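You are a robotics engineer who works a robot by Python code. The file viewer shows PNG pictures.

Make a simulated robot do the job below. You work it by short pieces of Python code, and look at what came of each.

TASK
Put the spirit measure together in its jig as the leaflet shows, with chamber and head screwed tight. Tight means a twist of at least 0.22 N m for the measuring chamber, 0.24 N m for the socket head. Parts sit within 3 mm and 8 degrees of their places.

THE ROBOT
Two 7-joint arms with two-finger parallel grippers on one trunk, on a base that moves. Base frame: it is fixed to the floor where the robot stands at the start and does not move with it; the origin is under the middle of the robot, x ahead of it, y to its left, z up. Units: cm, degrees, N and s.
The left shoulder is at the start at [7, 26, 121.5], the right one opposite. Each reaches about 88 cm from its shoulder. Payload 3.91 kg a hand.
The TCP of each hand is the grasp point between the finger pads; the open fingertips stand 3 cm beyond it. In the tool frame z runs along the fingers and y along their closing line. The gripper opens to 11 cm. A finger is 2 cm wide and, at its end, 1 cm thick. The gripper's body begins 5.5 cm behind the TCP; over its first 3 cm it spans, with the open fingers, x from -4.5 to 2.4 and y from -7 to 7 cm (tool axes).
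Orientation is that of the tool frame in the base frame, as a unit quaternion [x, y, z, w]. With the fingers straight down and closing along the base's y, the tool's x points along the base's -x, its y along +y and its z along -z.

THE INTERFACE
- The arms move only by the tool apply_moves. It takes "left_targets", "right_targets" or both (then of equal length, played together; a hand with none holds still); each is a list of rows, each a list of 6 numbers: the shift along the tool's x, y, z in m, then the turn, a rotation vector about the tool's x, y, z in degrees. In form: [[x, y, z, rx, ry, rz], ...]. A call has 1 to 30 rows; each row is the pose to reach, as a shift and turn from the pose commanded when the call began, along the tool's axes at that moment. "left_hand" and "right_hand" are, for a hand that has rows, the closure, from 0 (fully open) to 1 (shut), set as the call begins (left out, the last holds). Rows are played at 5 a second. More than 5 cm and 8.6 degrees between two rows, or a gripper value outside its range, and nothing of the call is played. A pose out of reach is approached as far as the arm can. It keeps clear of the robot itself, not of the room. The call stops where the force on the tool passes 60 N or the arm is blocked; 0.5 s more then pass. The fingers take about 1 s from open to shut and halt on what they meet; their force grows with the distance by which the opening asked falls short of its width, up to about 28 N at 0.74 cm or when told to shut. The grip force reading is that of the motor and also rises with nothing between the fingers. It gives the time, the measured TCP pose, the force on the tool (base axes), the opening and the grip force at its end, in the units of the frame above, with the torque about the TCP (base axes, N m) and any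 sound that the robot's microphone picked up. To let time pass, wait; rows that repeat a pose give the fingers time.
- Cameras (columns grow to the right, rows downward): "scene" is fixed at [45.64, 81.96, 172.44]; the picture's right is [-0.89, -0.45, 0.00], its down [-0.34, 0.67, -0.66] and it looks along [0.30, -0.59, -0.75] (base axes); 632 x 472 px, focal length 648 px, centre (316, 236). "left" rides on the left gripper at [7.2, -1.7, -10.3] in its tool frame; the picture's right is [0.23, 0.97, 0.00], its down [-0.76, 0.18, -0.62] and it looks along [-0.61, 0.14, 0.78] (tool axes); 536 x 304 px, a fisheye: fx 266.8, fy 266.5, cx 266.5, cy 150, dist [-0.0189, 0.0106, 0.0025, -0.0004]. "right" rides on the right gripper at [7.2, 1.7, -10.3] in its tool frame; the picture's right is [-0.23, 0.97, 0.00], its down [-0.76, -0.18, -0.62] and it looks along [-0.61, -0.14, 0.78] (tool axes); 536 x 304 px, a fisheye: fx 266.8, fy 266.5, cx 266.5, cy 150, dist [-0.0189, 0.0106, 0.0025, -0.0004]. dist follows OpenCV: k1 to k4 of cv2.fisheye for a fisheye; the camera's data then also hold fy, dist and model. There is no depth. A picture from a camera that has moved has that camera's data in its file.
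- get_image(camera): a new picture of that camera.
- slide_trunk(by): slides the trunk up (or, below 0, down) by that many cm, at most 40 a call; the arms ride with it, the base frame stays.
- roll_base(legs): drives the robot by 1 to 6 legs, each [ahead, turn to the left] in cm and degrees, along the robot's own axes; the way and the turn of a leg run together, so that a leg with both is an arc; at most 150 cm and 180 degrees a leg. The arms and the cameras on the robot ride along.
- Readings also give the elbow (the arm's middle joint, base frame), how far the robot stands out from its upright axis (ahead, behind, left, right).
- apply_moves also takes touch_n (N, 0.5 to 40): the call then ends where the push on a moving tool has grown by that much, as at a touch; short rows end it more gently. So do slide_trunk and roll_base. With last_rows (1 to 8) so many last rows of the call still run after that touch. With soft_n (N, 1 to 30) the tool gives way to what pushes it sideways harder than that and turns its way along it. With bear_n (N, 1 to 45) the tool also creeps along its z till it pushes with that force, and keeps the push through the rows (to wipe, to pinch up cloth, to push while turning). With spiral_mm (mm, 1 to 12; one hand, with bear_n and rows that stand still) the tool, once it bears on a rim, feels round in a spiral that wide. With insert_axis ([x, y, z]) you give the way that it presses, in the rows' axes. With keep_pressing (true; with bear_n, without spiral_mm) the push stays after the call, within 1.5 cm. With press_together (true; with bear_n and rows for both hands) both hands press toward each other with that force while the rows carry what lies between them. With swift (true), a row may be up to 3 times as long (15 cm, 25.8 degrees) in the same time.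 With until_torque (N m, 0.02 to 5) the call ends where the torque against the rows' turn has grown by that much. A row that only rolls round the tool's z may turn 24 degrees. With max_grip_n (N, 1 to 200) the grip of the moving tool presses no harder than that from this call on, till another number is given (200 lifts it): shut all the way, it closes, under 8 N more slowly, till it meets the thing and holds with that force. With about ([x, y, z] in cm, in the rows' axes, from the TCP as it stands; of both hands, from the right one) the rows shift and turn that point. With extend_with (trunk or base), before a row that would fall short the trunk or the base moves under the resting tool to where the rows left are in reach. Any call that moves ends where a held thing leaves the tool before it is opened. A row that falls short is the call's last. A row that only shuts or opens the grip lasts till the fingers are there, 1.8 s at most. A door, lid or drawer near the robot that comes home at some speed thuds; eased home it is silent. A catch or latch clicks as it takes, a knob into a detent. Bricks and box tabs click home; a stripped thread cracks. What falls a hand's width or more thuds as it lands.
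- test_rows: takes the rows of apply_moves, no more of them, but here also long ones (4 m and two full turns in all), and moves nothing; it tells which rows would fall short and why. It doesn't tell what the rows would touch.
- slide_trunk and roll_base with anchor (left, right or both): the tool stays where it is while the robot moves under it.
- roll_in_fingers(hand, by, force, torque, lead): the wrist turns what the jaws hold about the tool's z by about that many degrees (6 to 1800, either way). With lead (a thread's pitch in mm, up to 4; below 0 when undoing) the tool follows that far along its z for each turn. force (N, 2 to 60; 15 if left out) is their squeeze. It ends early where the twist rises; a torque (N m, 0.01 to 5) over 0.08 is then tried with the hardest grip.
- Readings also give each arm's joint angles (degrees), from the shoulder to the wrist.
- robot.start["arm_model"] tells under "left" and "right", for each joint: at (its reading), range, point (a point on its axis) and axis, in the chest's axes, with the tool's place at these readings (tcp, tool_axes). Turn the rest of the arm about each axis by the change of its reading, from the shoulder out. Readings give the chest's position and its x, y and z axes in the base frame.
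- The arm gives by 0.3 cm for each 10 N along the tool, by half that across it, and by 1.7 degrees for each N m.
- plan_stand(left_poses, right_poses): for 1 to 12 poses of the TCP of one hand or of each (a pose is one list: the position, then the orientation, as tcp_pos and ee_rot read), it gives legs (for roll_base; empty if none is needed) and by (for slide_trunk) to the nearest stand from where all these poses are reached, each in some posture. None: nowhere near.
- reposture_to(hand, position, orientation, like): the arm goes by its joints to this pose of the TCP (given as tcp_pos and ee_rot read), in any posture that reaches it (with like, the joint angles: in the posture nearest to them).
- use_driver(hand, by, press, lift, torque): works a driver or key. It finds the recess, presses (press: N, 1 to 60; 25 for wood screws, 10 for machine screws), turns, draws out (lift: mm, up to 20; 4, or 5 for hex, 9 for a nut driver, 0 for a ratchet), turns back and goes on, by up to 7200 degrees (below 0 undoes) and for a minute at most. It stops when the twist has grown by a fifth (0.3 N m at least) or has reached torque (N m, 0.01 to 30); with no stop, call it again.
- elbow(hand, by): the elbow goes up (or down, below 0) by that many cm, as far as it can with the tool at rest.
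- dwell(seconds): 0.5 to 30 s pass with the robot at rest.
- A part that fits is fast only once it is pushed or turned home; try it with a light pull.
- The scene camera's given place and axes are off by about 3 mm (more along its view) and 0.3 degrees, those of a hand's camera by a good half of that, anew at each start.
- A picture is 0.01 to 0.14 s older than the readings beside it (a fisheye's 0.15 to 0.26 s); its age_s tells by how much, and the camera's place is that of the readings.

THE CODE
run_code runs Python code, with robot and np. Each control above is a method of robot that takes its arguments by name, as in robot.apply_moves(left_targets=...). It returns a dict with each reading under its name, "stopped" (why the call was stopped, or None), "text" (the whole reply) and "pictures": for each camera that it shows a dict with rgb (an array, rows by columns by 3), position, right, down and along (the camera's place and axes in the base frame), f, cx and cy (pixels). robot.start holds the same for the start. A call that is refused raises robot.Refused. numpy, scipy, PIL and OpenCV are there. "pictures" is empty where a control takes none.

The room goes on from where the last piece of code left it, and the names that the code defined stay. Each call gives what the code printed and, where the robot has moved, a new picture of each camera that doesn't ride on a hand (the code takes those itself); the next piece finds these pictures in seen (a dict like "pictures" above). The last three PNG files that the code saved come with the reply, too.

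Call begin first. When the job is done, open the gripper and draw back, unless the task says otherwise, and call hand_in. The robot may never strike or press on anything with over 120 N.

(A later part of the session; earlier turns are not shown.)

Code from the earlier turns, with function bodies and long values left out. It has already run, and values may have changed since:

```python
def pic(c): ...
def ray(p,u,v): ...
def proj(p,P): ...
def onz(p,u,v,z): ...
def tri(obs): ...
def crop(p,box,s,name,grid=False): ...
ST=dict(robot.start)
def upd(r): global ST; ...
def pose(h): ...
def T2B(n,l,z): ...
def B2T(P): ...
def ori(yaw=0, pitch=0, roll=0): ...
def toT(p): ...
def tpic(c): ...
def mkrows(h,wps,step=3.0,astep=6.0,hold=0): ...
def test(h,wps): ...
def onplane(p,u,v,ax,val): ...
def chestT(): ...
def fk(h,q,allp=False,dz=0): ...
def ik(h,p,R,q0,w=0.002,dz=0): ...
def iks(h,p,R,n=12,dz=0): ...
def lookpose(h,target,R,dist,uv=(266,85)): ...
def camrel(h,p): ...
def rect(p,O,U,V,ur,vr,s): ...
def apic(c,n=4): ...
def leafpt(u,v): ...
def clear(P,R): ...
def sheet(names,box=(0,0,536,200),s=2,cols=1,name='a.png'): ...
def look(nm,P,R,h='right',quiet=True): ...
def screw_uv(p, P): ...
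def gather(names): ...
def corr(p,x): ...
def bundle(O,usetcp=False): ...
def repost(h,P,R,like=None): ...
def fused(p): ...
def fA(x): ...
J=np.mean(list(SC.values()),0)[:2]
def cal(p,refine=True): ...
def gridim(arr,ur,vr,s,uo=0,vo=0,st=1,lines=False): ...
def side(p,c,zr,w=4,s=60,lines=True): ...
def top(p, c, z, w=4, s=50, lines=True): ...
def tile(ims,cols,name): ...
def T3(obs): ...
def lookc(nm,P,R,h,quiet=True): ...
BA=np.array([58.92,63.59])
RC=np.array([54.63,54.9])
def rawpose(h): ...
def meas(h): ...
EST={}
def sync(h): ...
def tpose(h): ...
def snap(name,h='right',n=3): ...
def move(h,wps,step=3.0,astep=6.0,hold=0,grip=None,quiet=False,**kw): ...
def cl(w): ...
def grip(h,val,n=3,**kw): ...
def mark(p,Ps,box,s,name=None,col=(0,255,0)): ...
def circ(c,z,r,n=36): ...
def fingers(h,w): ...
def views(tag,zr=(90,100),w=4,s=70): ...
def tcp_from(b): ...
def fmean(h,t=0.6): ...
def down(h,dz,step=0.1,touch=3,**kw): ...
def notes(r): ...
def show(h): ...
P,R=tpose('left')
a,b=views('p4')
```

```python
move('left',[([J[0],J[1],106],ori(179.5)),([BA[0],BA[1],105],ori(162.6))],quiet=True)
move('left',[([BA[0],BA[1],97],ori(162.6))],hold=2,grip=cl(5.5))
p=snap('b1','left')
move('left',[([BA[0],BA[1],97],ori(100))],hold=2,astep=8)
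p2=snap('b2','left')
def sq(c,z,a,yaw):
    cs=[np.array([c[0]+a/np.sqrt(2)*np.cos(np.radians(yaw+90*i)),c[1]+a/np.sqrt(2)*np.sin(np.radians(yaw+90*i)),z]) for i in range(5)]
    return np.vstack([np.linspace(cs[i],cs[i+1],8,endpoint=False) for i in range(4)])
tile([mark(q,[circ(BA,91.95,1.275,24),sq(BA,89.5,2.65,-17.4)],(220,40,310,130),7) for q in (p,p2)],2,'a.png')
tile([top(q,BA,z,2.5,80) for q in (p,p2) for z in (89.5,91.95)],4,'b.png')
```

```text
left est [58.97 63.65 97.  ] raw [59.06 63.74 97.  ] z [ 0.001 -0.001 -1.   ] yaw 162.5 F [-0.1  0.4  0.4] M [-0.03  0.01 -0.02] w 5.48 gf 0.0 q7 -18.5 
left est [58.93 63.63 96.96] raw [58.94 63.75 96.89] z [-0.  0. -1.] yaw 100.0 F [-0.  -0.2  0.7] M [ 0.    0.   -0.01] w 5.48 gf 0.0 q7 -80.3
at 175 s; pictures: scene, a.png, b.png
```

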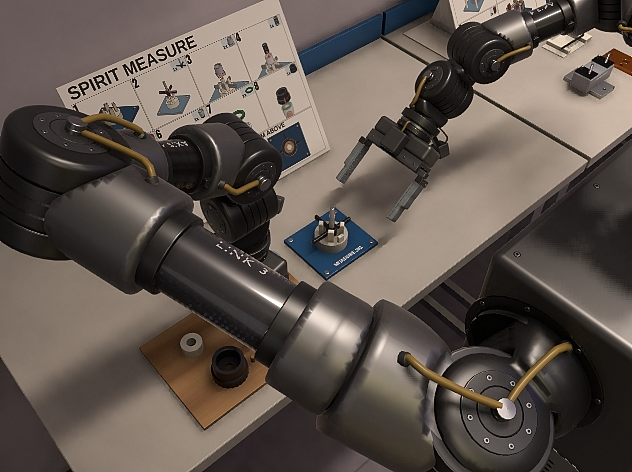

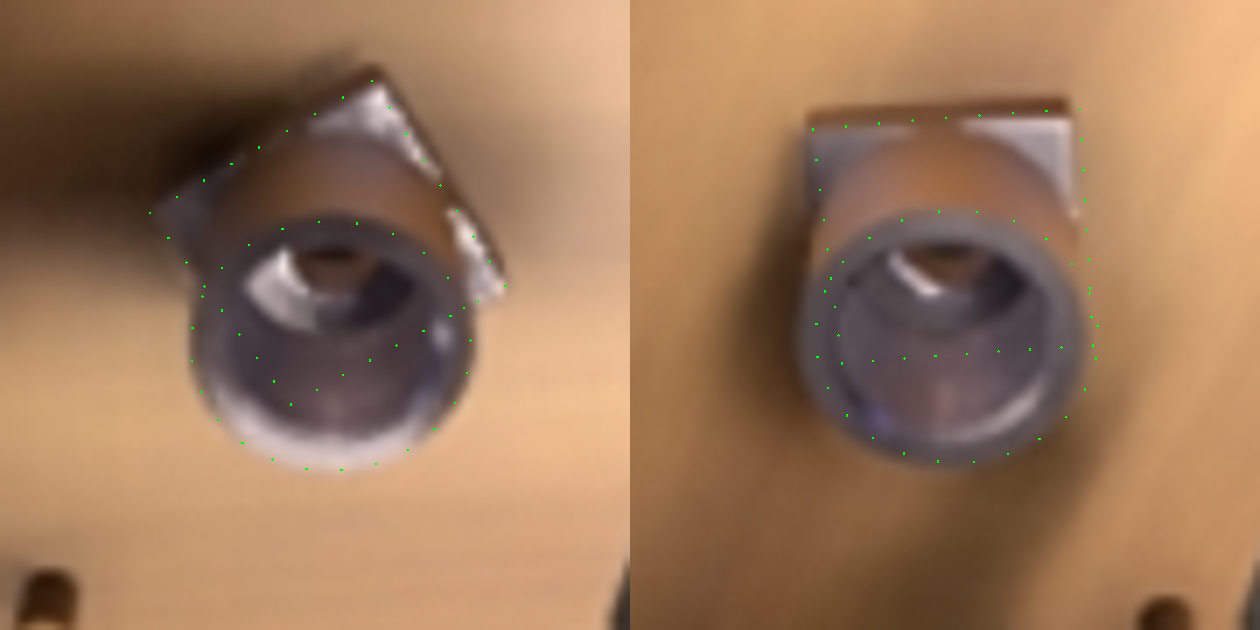

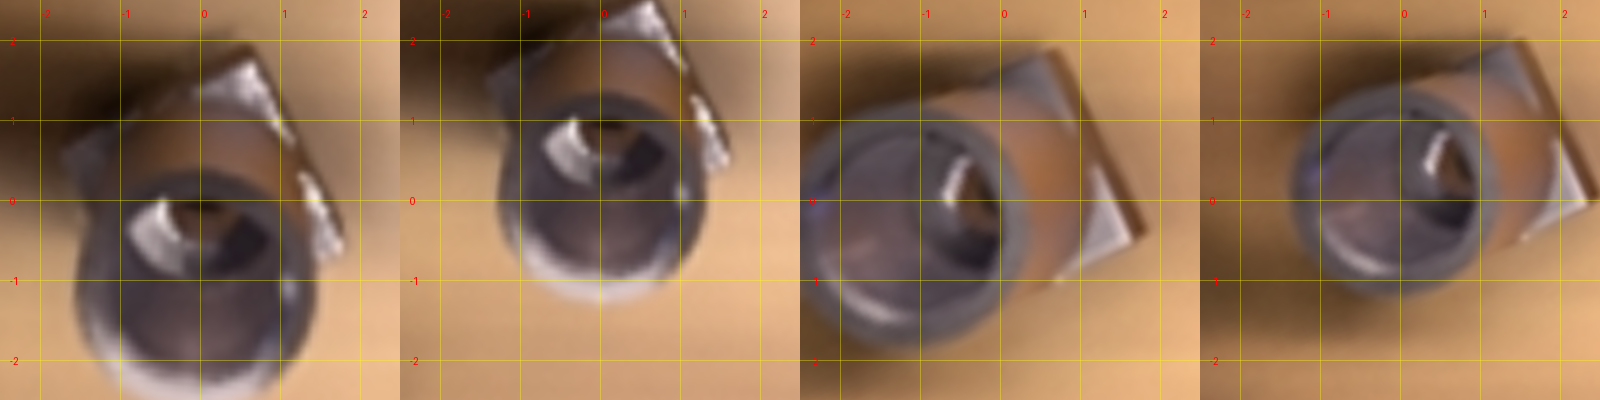

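```python
BA=np.array([58.98,63.61])
move('left',[([BA[0],BA[1],96.9],ori(161.5))],astep=8,grip=cl(4.2),quiet=True)
move('left',[([BA[0],BA[1],93.35],ori(161.5))],step=0.8,hold=2,touch_n=4)
p=snap('b3','left')
grip('left',1.0,n=6,max_grip_n=20)
P,R=tpose('left')
move('left',[(P+[0,0,1],R)],step=0.5,touch_n=8,quiet=True)
move('left',[(P+[0,0,6],R)],hold=2)
p2=snap('b4','left'); P2,_=tpose('left')
tile([mark(p,[circ(BA,91.95,1.3,24),sq(BA,89.5,2.6,-18.5)],(215,60,315,160),6),mark(p2,[circ(P2,91.95+6,1.3,24),sq(P2,89.5+6,2.6,-18.5)],(215,60,315,160),6)],2,'a.png')
```

```text
left est [58.91 63.59 93.38] raw [58.9  63.64 93.43] z [-0.001 -0.002 -1.   ] yaw 161.5 F [-0.6 -1.3  0.6] M [-0.01 -0.02  0.01] w 4.21 gf 0.2 q7 -21.0 
left est [58.91 63.59 93.38] raw [58.97 63.62 93.38] z [-0.001 -0.002 -1.   ] yaw 161.5 F [ 0.5 -0.7  1.2] M [-0.   -0.02 -0.03] w 2.54 gf 16.0 q7 -21.1 
left est [58.88 63.54 99.38] raw [58.9  63.51 99.34] z [-0.002 -0.002 -1.   ] yaw 161.6 F [-0.1 -0.2 -0.8] M [ 0.   -0.03 -0.02] w 2.54 gf 16.1 q7 -18.7
at 183 s; pictures: scene, a.png
```

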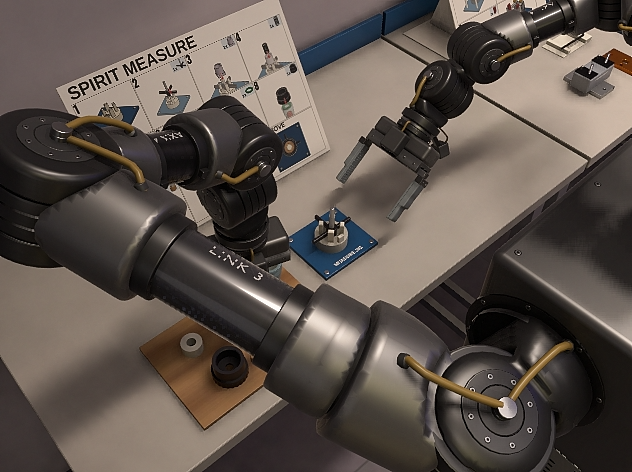

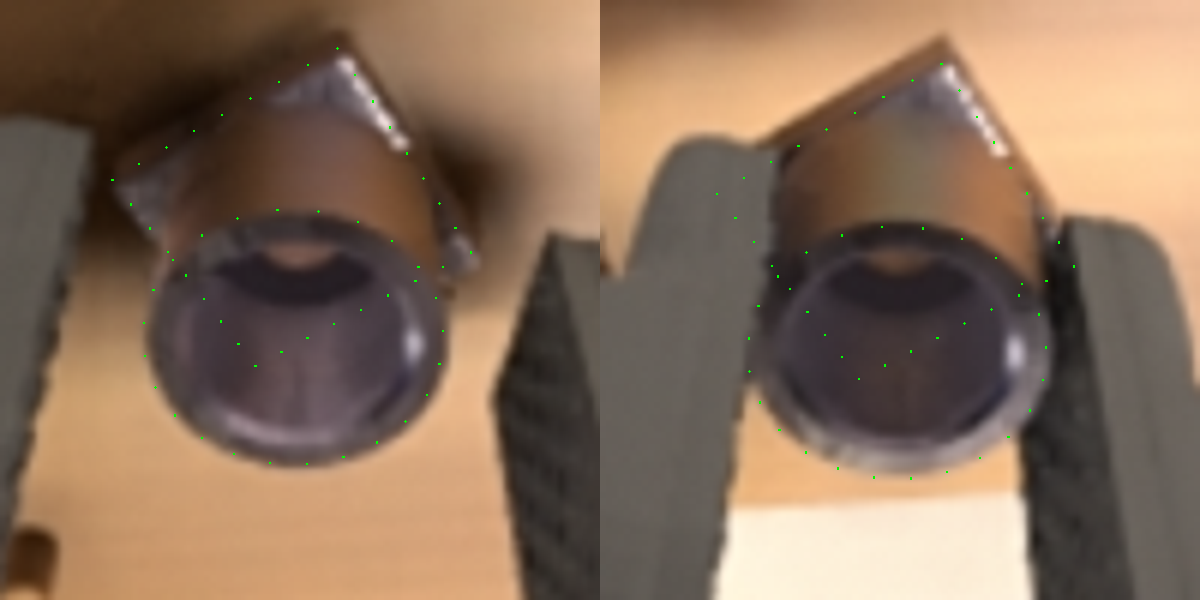

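```python
move('left',[([BA[0],BA[1],106],ori(170)),([J[0],J[1],106],ori(179.3))],quiet=True)
move('left',[([J[0],J[1],101.9],ori(179.3))],step=1.2,hold=2,touch_n=3)
a,b=views('b5'); print(tcp_from(b)[0].round(2))
P,_=tpose('left')
tile([side(a,J,(92,101),3,80),mark(b,[circ(J,90.87,2.8),sq(J,P[2]-3.88,2.6,-0.7),circ(J,P[2]-1.43,1.3,24)],(200,20,340,160),5)],2,'a.png')
```

```text
left est [ 63.94  42.93 101.91] raw [ 63.91  42.91 101.92] z [ 0.    -0.001 -1.   ] yaw 179.3 F [ 0.5 -0.   0.2] M [ 0.01 -0.02  0.  ] w 2.54 gf 16.8 q7 2.9 
screws 2 1
[ 63.86  42.9  101.96]
at 187 s; pictures: scene, a.png
```

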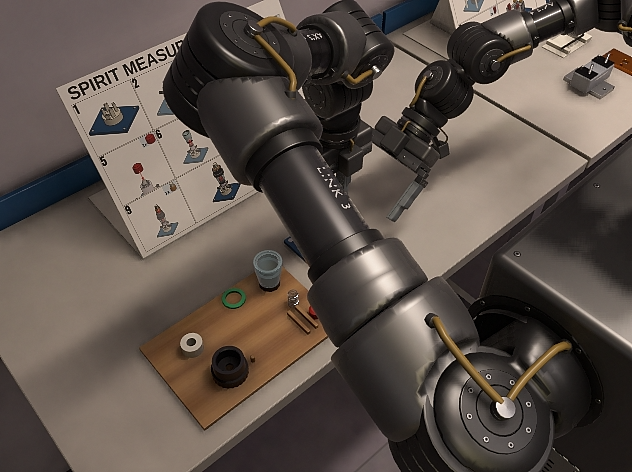

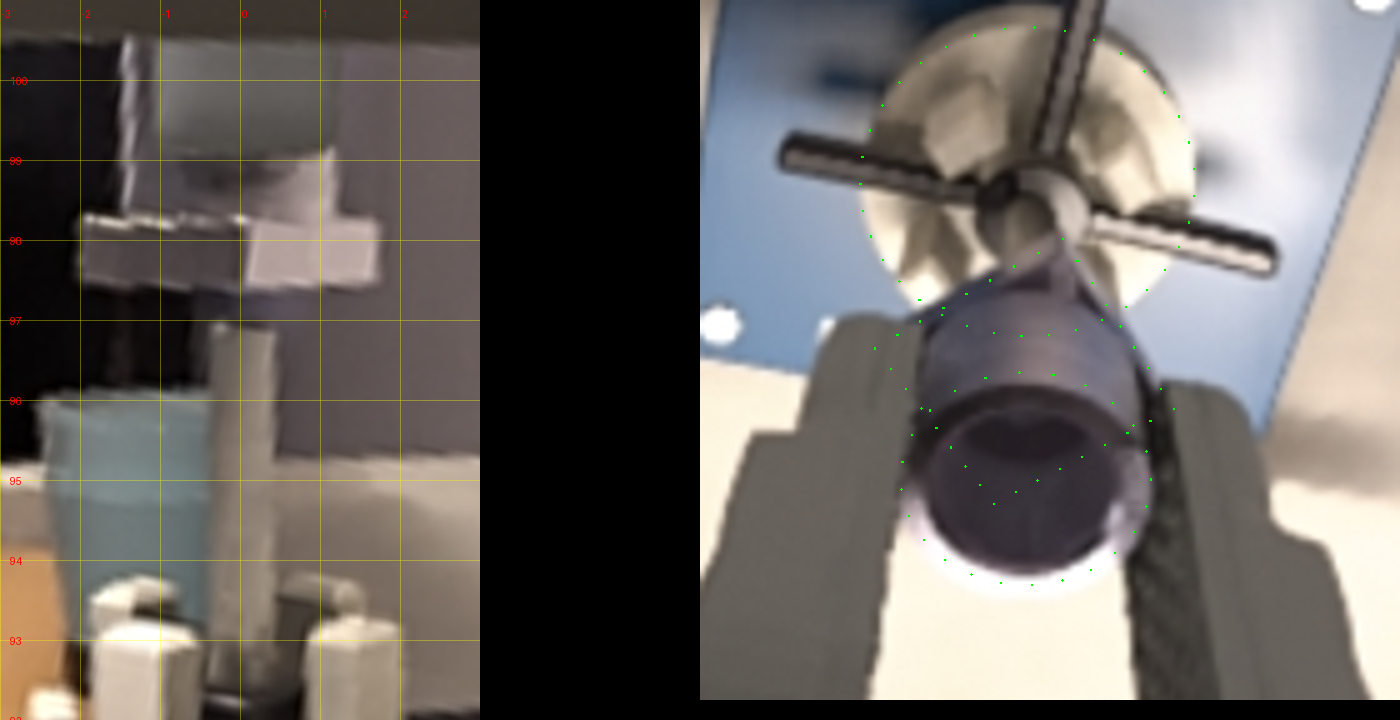

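```python
P,R=tpose('left')
move('left',[(P+[0.17,0,0],R)],hold=1,quiet=True)
down('left',1.2,0.12,2.5)
a,b=views('b6'); print(tcp_from(b)[0].round(2))
im1=side(a,J,(92,101),3,80)
if not ST['stopped']:
    down('left',2.5,0.25,2.5,hold=1)
    a,b=views('b7'); print(tcp_from(b)[0].round(2))
P,_=tpose('left')
tile([im1,side(a,J,(92,101),3,80),mark(b,[circ(J,90.87,2.8),sq(J,P[2]-3.68,2.62,-0.7),circ(J,P[2]-1.43,1.3,24)],(215,30,325,170),5)],3,'a.png')
```

```text
left est [ 64.1   42.93 100.71] raw [ 64.21  42.95 100.7 ] z [ 0. -0. -1.] yaw 179.3 F [-0.3  0.8 -0.2] M [0.02 0.01 0.  ] w 2.54 gf 16.7 q7 2.5 
screws 2 1
[ 64.03  42.9  100.73]
left est [64.08 42.89 98.22] raw [64.16 42.84 98.22] z [ 0.001 -0.001 -1.   ] yaw 179.3 F [-0.1 -0.3 -0.1] M [-0.03  0.03  0.01] w 2.54 gf 16.6 q7 2.2 
screws 1 1
[64.   42.88 98.26]
at 193 s; pictures: scene, a.png
```

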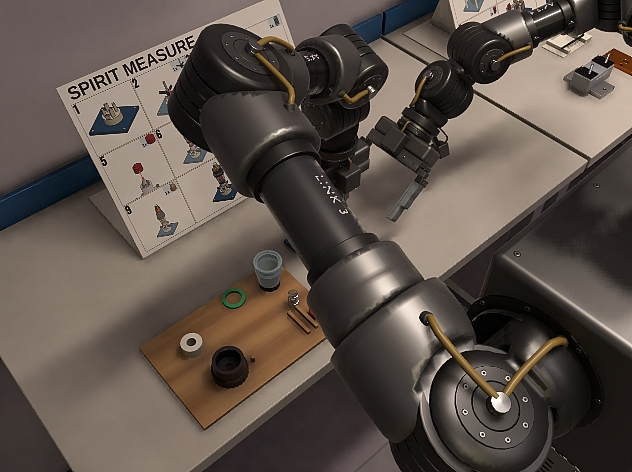

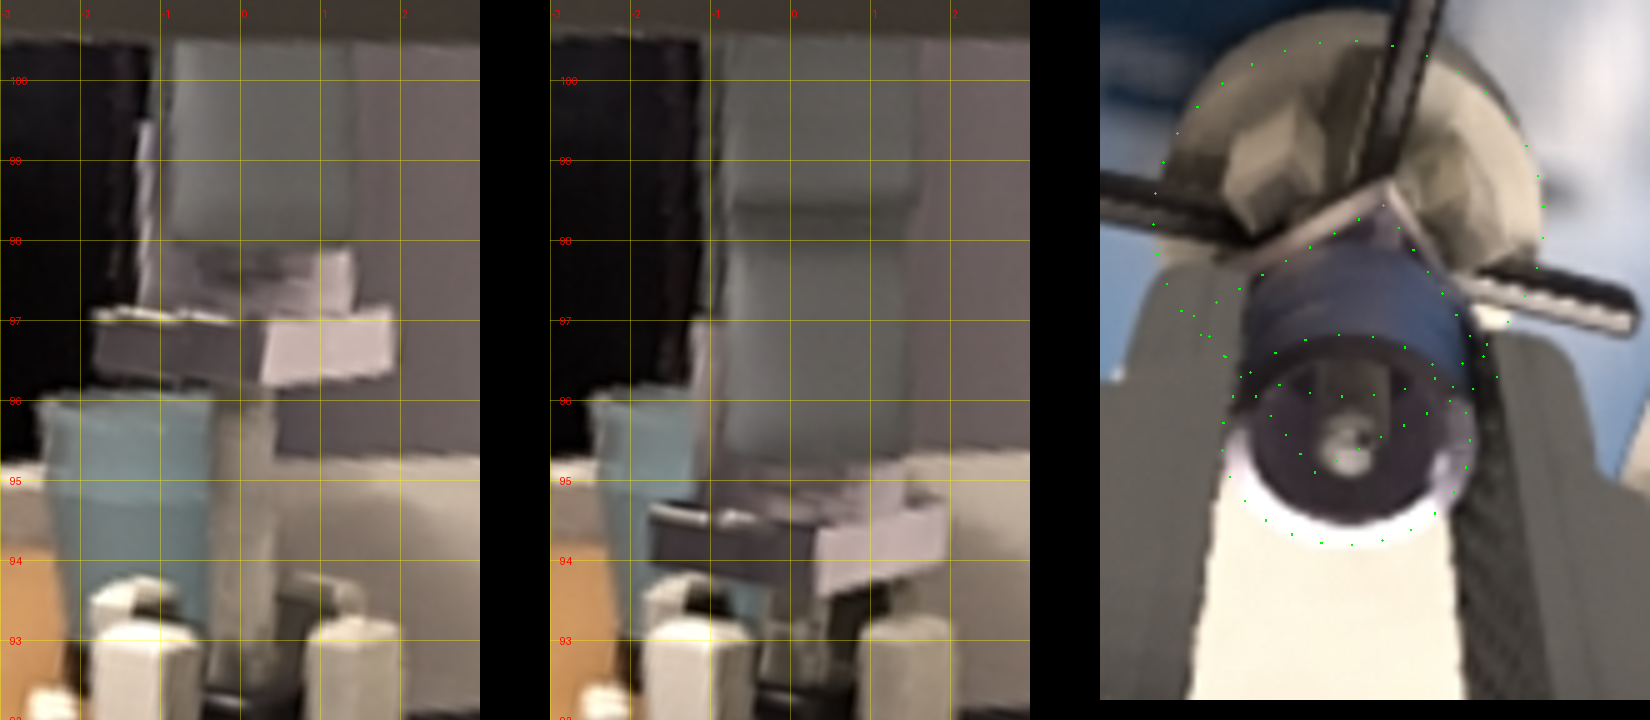

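```python
down('left',1.8,0.1,3.5)
print(fmean('left'))
a,b=views('b8'); print(tcp_from(b)[0].round(2))
P,_=tpose('left')
tile([side(a,J,(90,99),3,80),mark(b,[circ(J,90.87,2.8)],(215,30,325,170),5)],2,'a.png')
```

```text
>> stopped in row 16 (left hand): the force on the tool changed by as much as was asked
left est [64.03 43.   96.92] raw [64.12 43.04 96.93] z [ 0.001 -0.    -1.   ] yaw 179.3 F [-0.2 -0.6  0.8] M [0.02 0.02 0.02] w 2.54 gf 16.3 q7 2.6 STOP
[-1.37378182  0.20669669  0.8       ]
screws 1 1
[63.98 42.94 96.95]
at 197 s; pictures: scene, a.png
```

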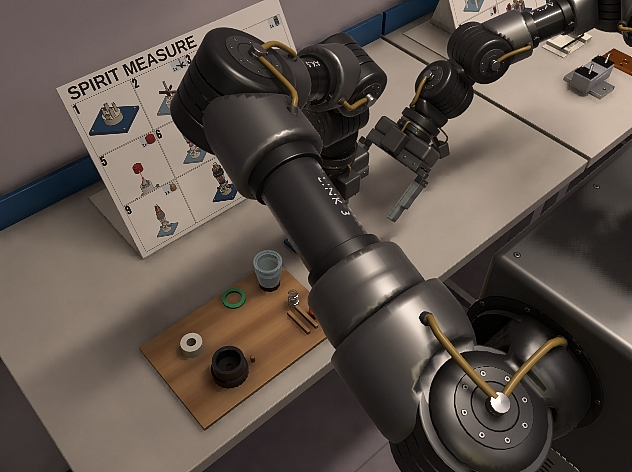

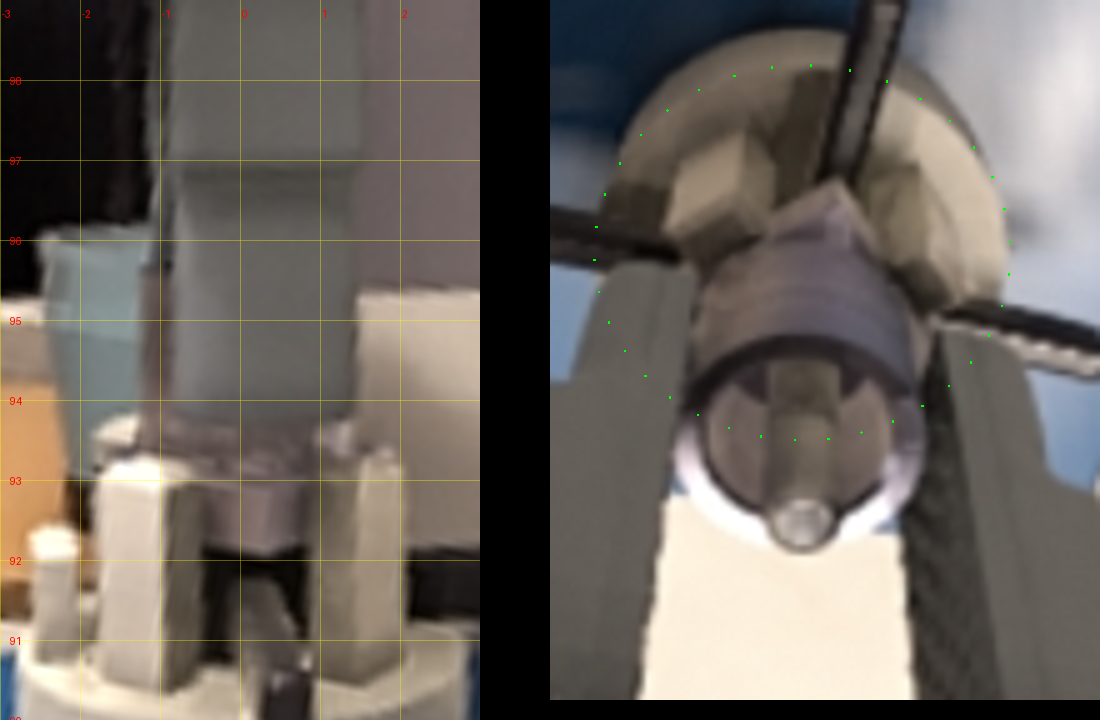

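```python
grip('left',cl(4.5),n=4)
P,R=tpose('left'); move('left',[(P+[0,0,5.5],R)],step=1.5,hold=2)
a,b=views('b9')
tile([side(a,J,(90,99),3,80),mark(b,[circ(J,96.9,.4,12),circ(J,95.55,1.3,24)],(215,30,325,170),5)],2,'a.png')
SP=np.array([58.24,56.2])
move('left',[([SP[0],SP[1],103],ori(180))],quiet=True)
move('left',[([SP[0],SP[1],98.2],ori(180))],hold=2,step=1.5)
p=snap('sp1','left')
move('left',[([SP[0],SP[1],98.2],ori(110))],hold=2,astep=8)
p2=snap('sp2','left')
tile([mark(q,[circ(SP,91.8,.8,20),circ(SP,88.9,.8,20)],(215,30,315,130),6) for q in (p,p2)],2,'b.png')
```

```text
left est [64.03 43.   96.92] raw [64.14 43.02 96.92] z [ 0.001 -0.    -1.   ] yaw 179.3 F [-0.   0.6 -0.3] M [0. 0. 0.] w 4.44 gf 0.1 q7 2.5 
left est [ 64.08  42.98 102.41] raw [ 64.14  42.96 102.4 ] z [ 0.001 -0.001 -1.   ] yaw 179.3 F [0.4 0.1 1. ] M [ 0.04 -0.01  0.02] w 4.44 gf 0.0 q7 2.7 
screws 2 2
left est [58.2  56.19 98.24] raw [58.2  56.19 98.25] z [-0.002  0.001 -1.   ] yaw 179.9 F [-0.2 -0.1 -0.2] M [-0.01 -0.    0.01] w 4.44 gf 0.1 q7 8.3 
left est [58.28 56.22 98.2 ] raw [58.35 56.25 98.08] z [ 0.001  0.    -1.   ] yaw 110.0 F [ 0.  -0.3  0.1] M [-0.01 -0.   -0.01] w 4.44 gf 0.1 q7 -60.9
at 205 s; pictures: scene, a.png, b.png
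```

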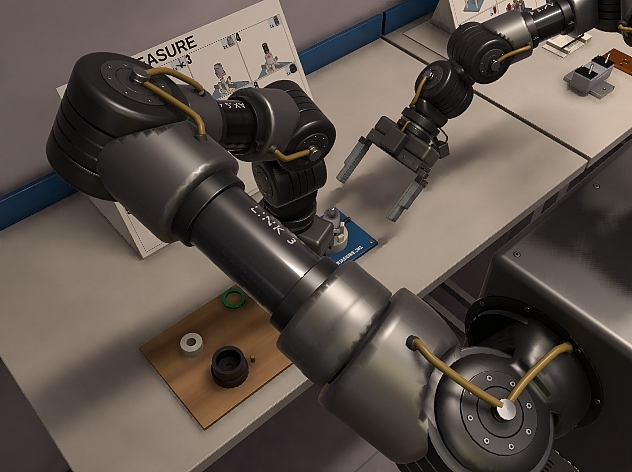

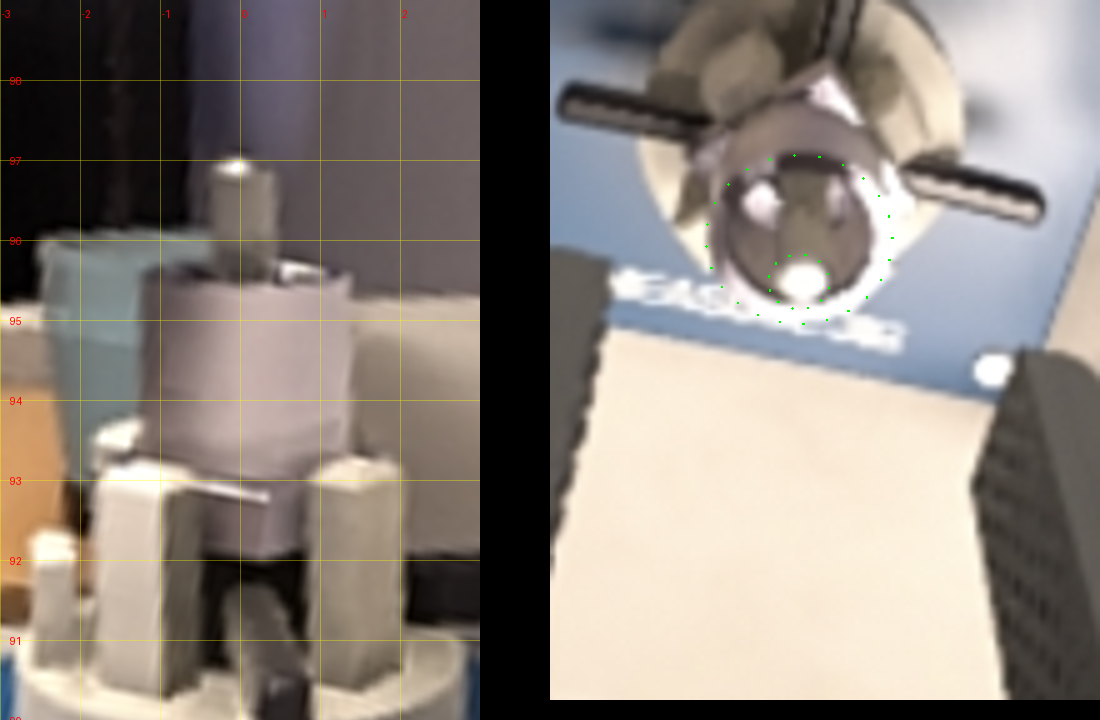

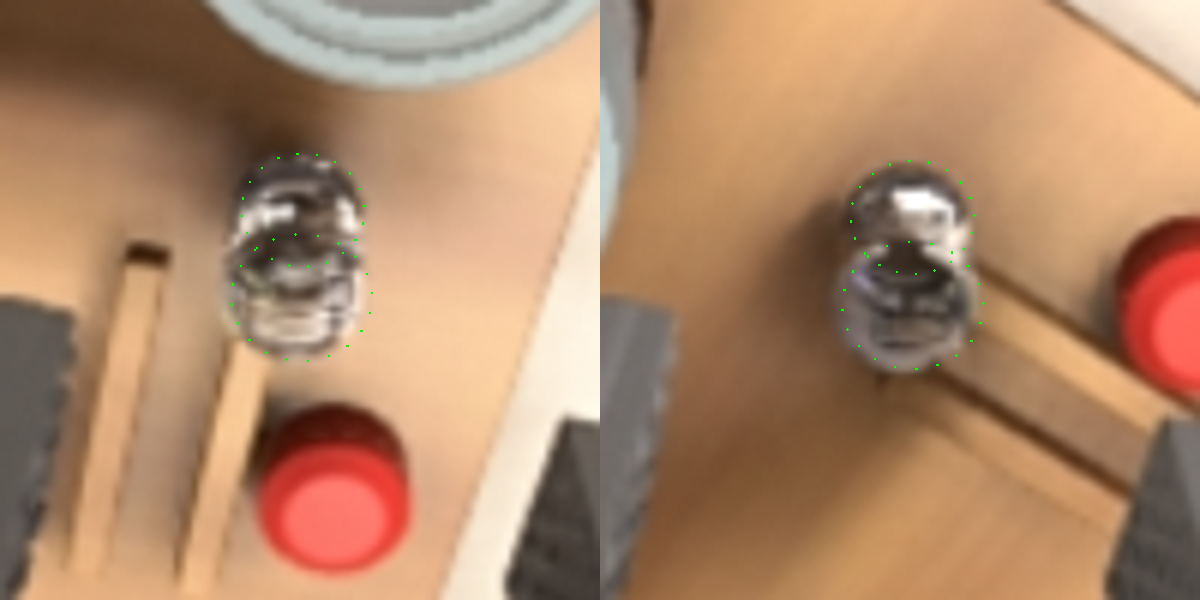

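```python
SP=np.array([58.28,56.24])
move('left',[([SP[0],SP[1],98.2],ori(180))],astep=8,grip=cl(3.2),quiet=True)
move('left',[([SP[0],SP[1],93.65],ori(180))],step=0.8,hold=2,touch_n=3)
p=snap('sp3','left')
grip('left',1.0,n=7,max_grip_n=10)
P,R=tpose('left')
move('left',[(P+[0,0,1],R)],step=0.5,touch_n=6,quiet=True)
move('left',[(P+[0,0,9],R)],hold=2)
p2=snap('sp4','left'); P2,_=tpose('left')
tile([mark(p,[circ(SP,91.8,.8,20),circ(SP,88.9,.8,20)],(215,60,315,160),6),mark(p2,[circ(P2,91.8+9,.8,20),circ(P2,88.9+9,.8,20)],(215,60,315,160),6)],2,'a.png')
```

```text
left est [58.29 56.25 93.73] raw [58.36 56.32 93.85] z [-0.001  0.    -1.   ] yaw -180.0 F [-0.6  0.1 -0.9] M [ 0.03  0.   -0.01] w 3.16 gf 0.0 q7 6.3 
left est [58.29 56.25 93.73] raw [58.35 56.36 93.86] z [-0.001  0.    -1.   ] yaw -180.0 F [ 0.8 -0.  -0.1] M [0.01 0.02 0.01] w 1.63 gf 8.2 q7 6.7 
left est [ 58.33  56.24 102.68] raw [ 58.47  56.27 102.64] z [ 0.001  0.003 -1.   ] yaw -180.0 F [-0.3  0.7  0.6] M [0.02 0.04 0.01] w 1.63 gf 8.3 q7 9.4
at 215 s; pictures: scene, a.png
```

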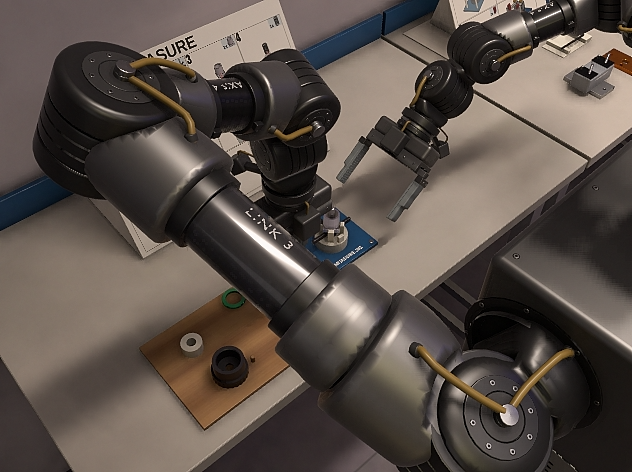

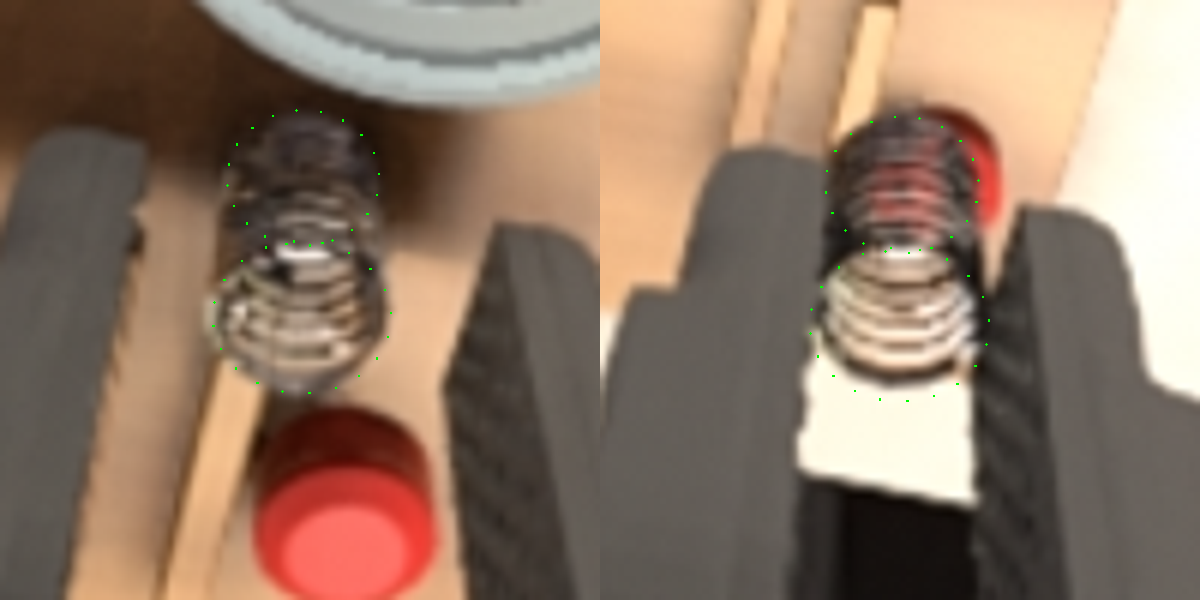

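```python
move('left',[([SP[0],SP[1],105],ori(180)),([J[0]+.05,J[1],105],ori(180))],quiet=True)
move('left',[([J[0]+.05,J[1],102.2],ori(180))],step=1.0,hold=2,touch_n=3)
a,b=views('sp5'); print(tcp_from(b)[0].round(2))
P,_=tpose('left')
tile([side(a,J,(92,101),3,80),mark(b,[circ(J,95.55,1.3,24),circ(J,P[2]-1.9,.8,20),circ(J,P[2]-4.8,.8,20)],(215,40,325,160),6)],2,'a.png')
```

```text
left est [ 63.94  42.91 102.2 ] raw [ 63.91  42.89 102.22] z [-0.001 -0.002 -1.   ] yaw 180.0 F [-1.  -1.2  0.7] M [-0.    0.03  0.01] w 1.63 gf 8.4 q7 3.5 
screws 2 2
[ 63.84  42.95 102.17]
at 218 s; pictures: scene, a.png
```

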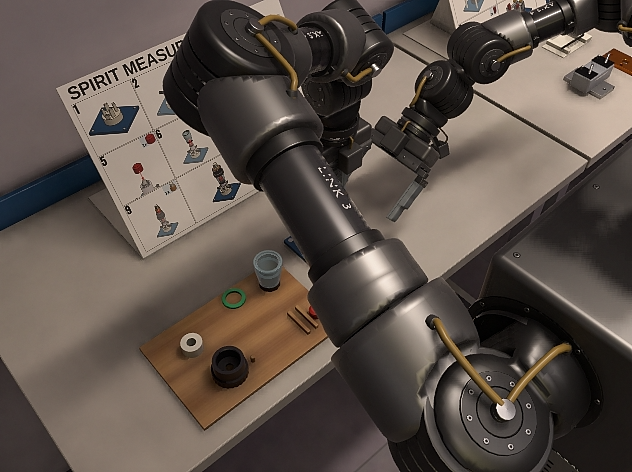

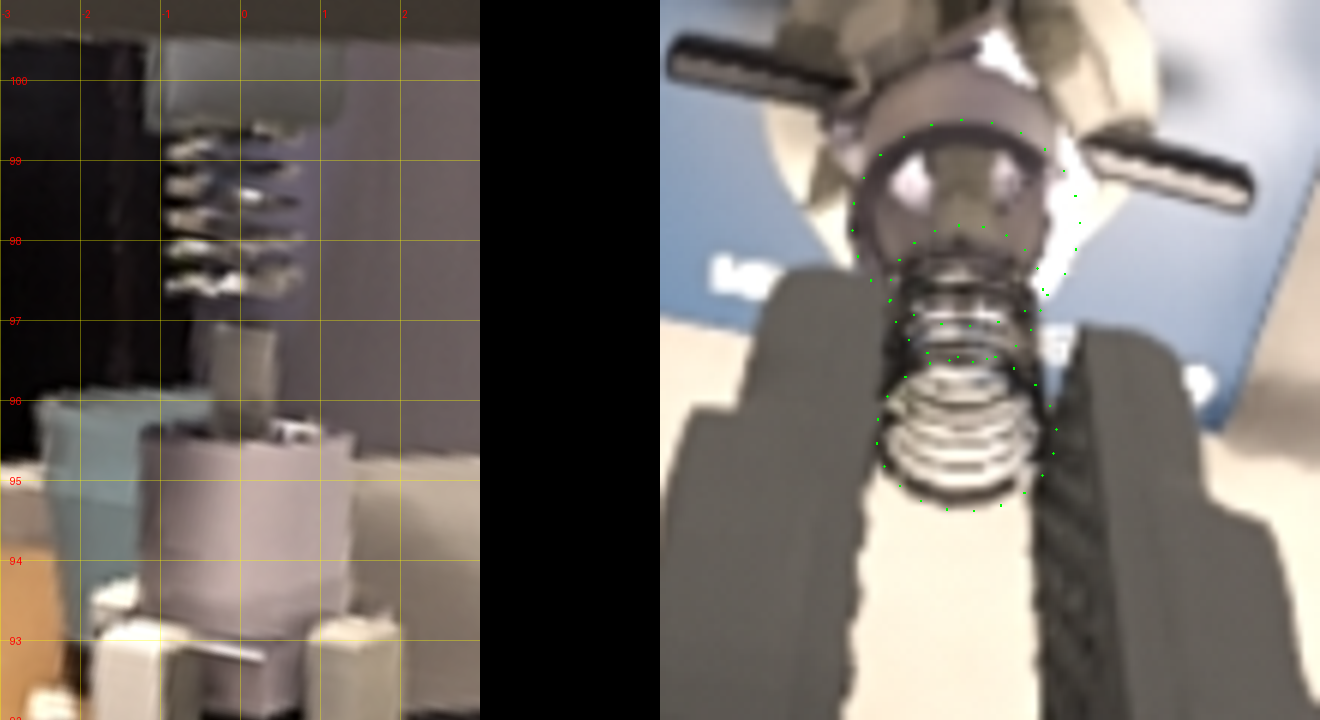

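```python
P,R=tpose('left')
move('left',[(P+[0.13,0,0],R)],hold=1,quiet=True)
down('left',3.4,0.15,2.5,hold=1)
a,b=views('sp6'); print(tcp_from(b)[0].round(2))
P,_=tpose('left')
tile([side(a,J,(92,101),3,80),mark(b,[circ(J,95.55,1.3,24)],(215,50,325,170),6)],2,'a.png')
```

```text
left est [64.1  42.94 98.8 ] raw [64.03 42.99 98.74] z [-0.003 -0.003 -1.   ] yaw 180.0 F [ 0.8  0.4 -0.3] M [-0.01 -0.    0.01] w 1.63 gf 8.0 q7 3.0 
screws 1 1
[64.03 42.92 98.8 ]
at 224 s; pictures: scene, a.png
```

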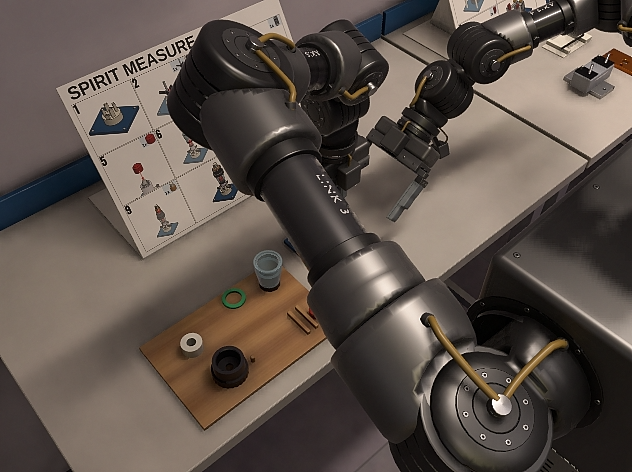

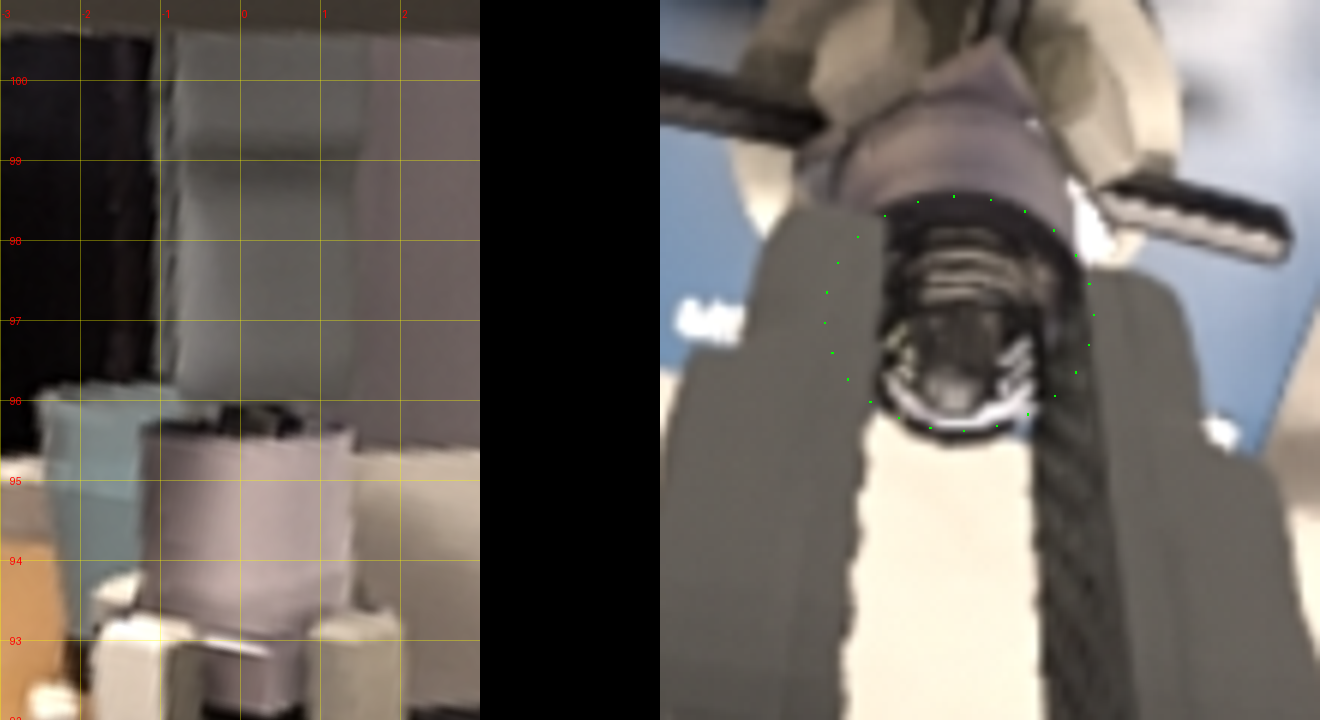

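```python
down('left',0.2,0.1,2.5,hold=1)
grip('left',cl(3.4),n=4)
P,R=tpose('left'); move('left',[(P+[0,0,3.5],R)],step=1.0,hold=2)
a,b=views('sp7')
tile([side(a,J,(92,101),3,80),mark(b,[circ(J,95.55,1.3,24)],(215,40,325,160),6)],2,'a.png')
```

```text
left est [64.11 42.93 98.62] raw [64.15 42.94 98.67] z [-0.003 -0.003 -1.   ] yaw 180.0 F [-0.7 -0.2  0.2] M [-0.02 -0.01  0.01] w 1.63 gf 8.3 q7 2.9 
left est [64.11 42.93 98.62] raw [64.14 42.94 98.63] z [-0.003 -0.003 -1.   ] yaw 180.0 F [ 0.1  0.6 -0.1] M [-0.01 -0.01 -0.03] w 3.36 gf 0.1 q7 2.9 
left est [ 64.07  42.87 102.12] raw [ 64.16  42.86 102.06] z [-0.002 -0.003 -1.   ] yaw 180.0 F [-0.8  0.   1.1] M [-0.01 -0.01  0.  ] w 3.36 gf 0.1 q7 3.8 
screws 2 1
at 227 s; pictures: scene, a.png
```

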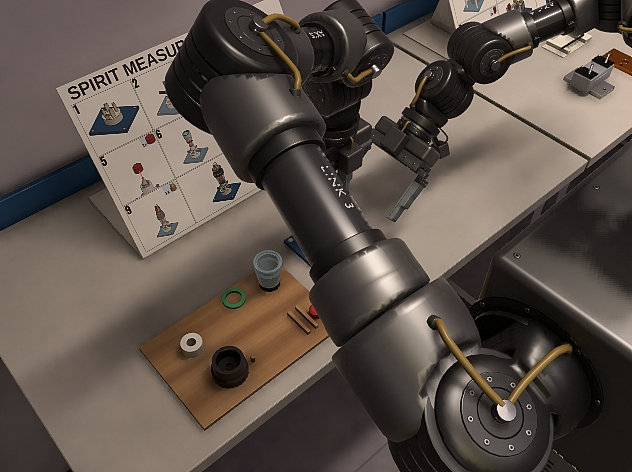

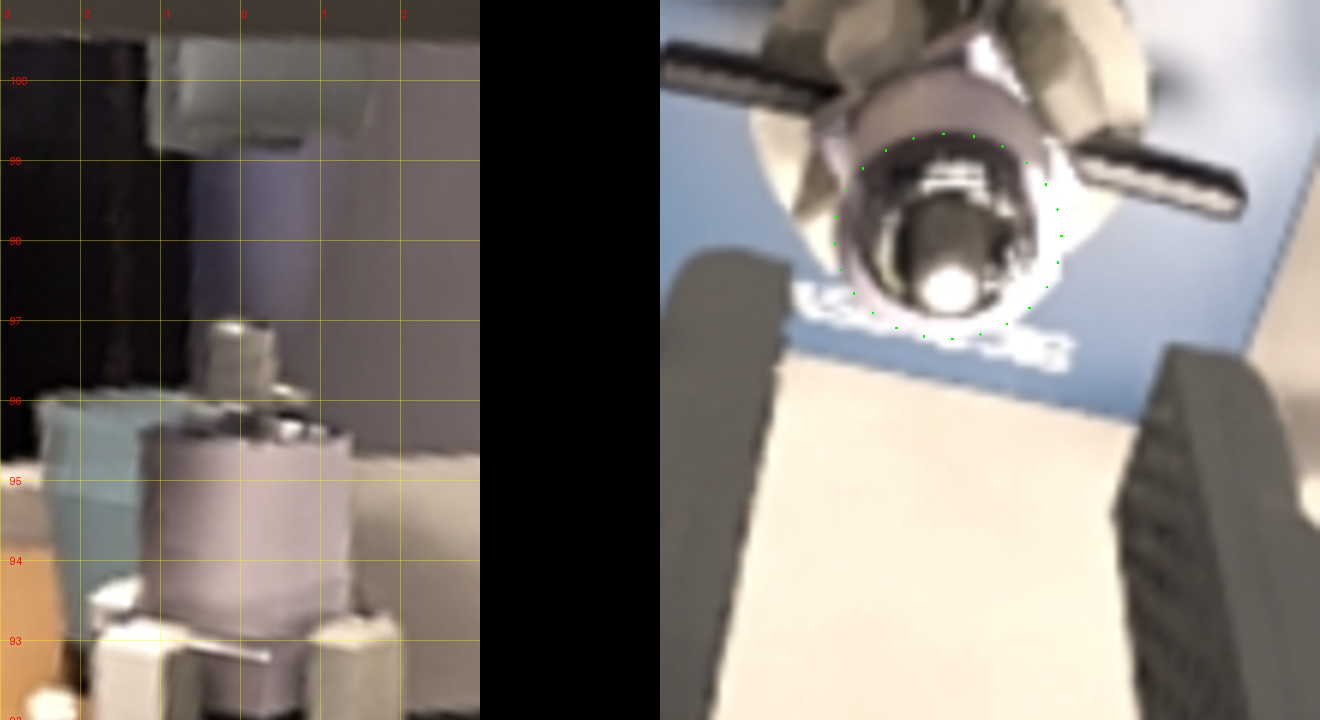

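```python
move('left',[([J[0],J[1],104],ori(180)),([RC[0],RC[1],103],ori(180))],quiet=True)
move('left',[([RC[0],RC[1],96],ori(180))],hold=2,step=1.5,grip=cl(4.5))
p=snap('r1','left')
move('left',[([RC[0],RC[1],96],ori(90))],hold=2,astep=8)
p2=snap('r2','left')
tile([mark(q,[circ(RC,90.3,.7,20),circ(RC,90.0,1.0,20),circ(RC,88.9,1.0,20)],(215,30,315,130),6) for q in (p,p2)],2,'a.png')
tile([top(q,RC,89.4,3.5,70) for q in (p,p2)],2,'b.png')
```

```text
left est [54.68 54.89 95.97] raw [54.81 54.93 95.97] z [ 0.001  0.001 -1.   ] yaw -180.0 F [0.2 0.2 0.3] M [ 0.02 -0.03 -0.01] w 4.48 gf 0.2 q7 16.1 
left est [54.69 54.92 95.95] raw [54.86 54.9  95.93] z [ 0.003  0.    -1.   ] yaw 90.1 F [ 0.1  0.2 -0.3] M [0.   0.   0.02] w 4.48 gf 0.0 q7 -73.5
at 234 s; pictures: scene, a.png, b.png
```

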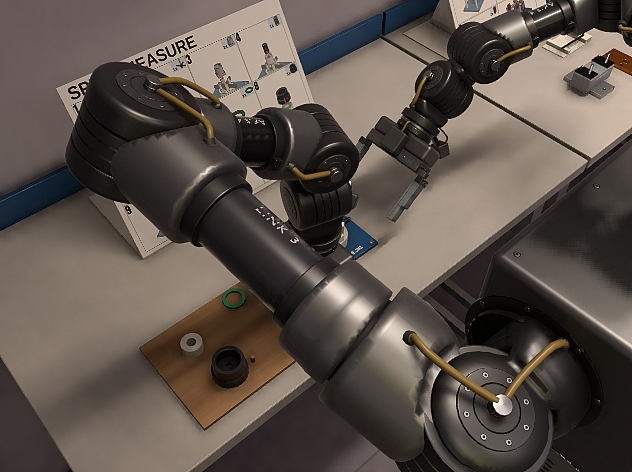

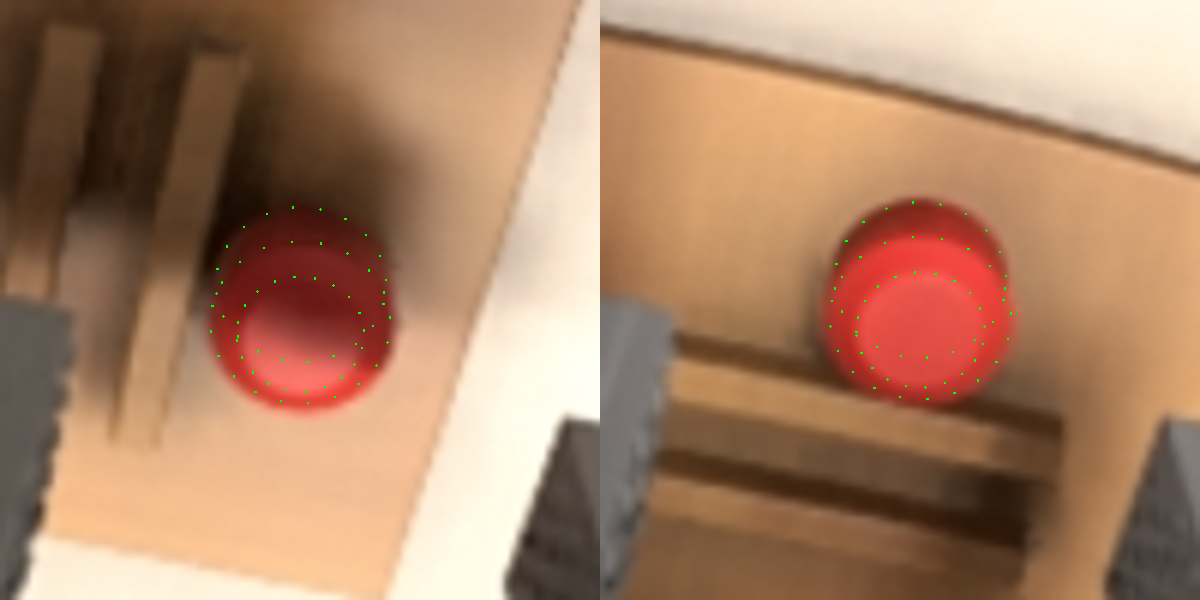

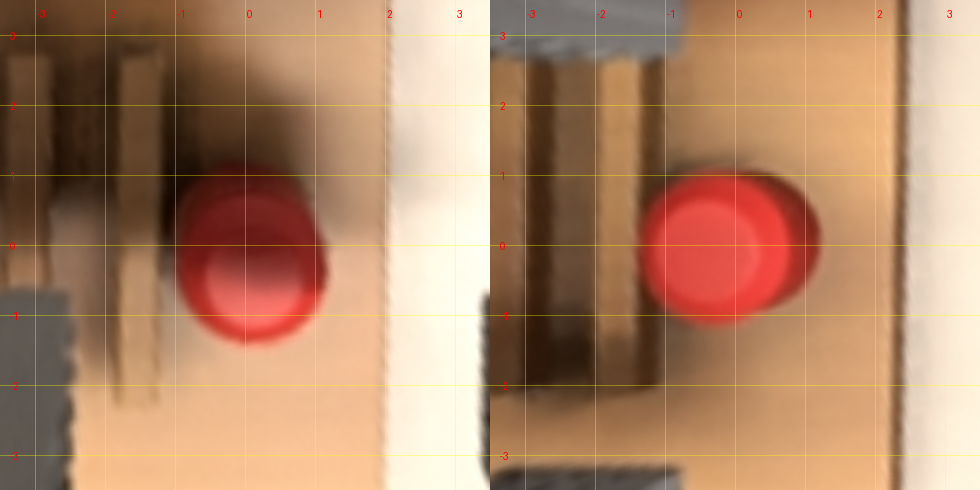

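```python
RC=np.array([54.61,54.89])
move('left',[([RC[0],RC[1]-0.02,94],ori(90))],step=1,grip=cl(3.4),hold=1)
move('left',[([RC[0],RC[1]-0.02,92.15],ori(90))],step=0.3,hold=2,touch_n=3)
p=snap('r3','left')
grip('left',1.0,n=6,max_grip_n=200)
P,R=tpose('left')
move('left',[(P+[0,0,1.2],R)],step=0.4,touch_n=6,quiet=True)
move('left',[(P+[0,0,10],R)],hold=2)
p2=snap('r4','left'); P2,_=tpose('left')
tile([mark(p,[circ(RC,90.3,.7,20),circ(RC,90.0,1.05,20),circ(RC,88.9,1.05,20)],(215,60,315,160),6),mark(p2,[circ(P2,100.3,.7,20),circ(P2,100,1.05,20),circ(P2,98.9,1.05,20)],(215,60,315,160),6)],2,'a.png')
```

```text
left est [54.53 54.82 94.01] raw [54.49 54.78 93.99] z [-0.002 -0.    -1.   ] yaw 90.0 F [0.1 0.6 0.1] M [-0.02 -0.01  0.  ] w 3.57 gf 0.0 q7 -74.7 
left est [54.63 54.95 92.17] raw [54.72 55.11 92.16] z [-0.    -0.002 -1.   ] yaw 90.0 F [-0.1 -0.2  0.1] M [-0.03 -0.01  0.01] w 3.85 gf 0.0 q7 -76.1 
left est [54.63 54.95 92.17] raw [54.75 55.1  92.13] z [-0.    -0.002 -1.   ] yaw 90.0 F [-0.1 -0.7  0.3] M [ 0.   -0.01 -0.03] w 1.98 gf 28.0 q7 -76.1 
left est [ 54.62  54.96 102.14] raw [ 54.69  55.   102.1 ] z [-0.001 -0.004 -1.   ] yaw 90.0 F [ 0.7 -1.3  0. ] M [-0.03 -0.02 -0.01] w 1.98 gf 28.1 q7 -72.0
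at 241 s; pictures: scene, a.png
```

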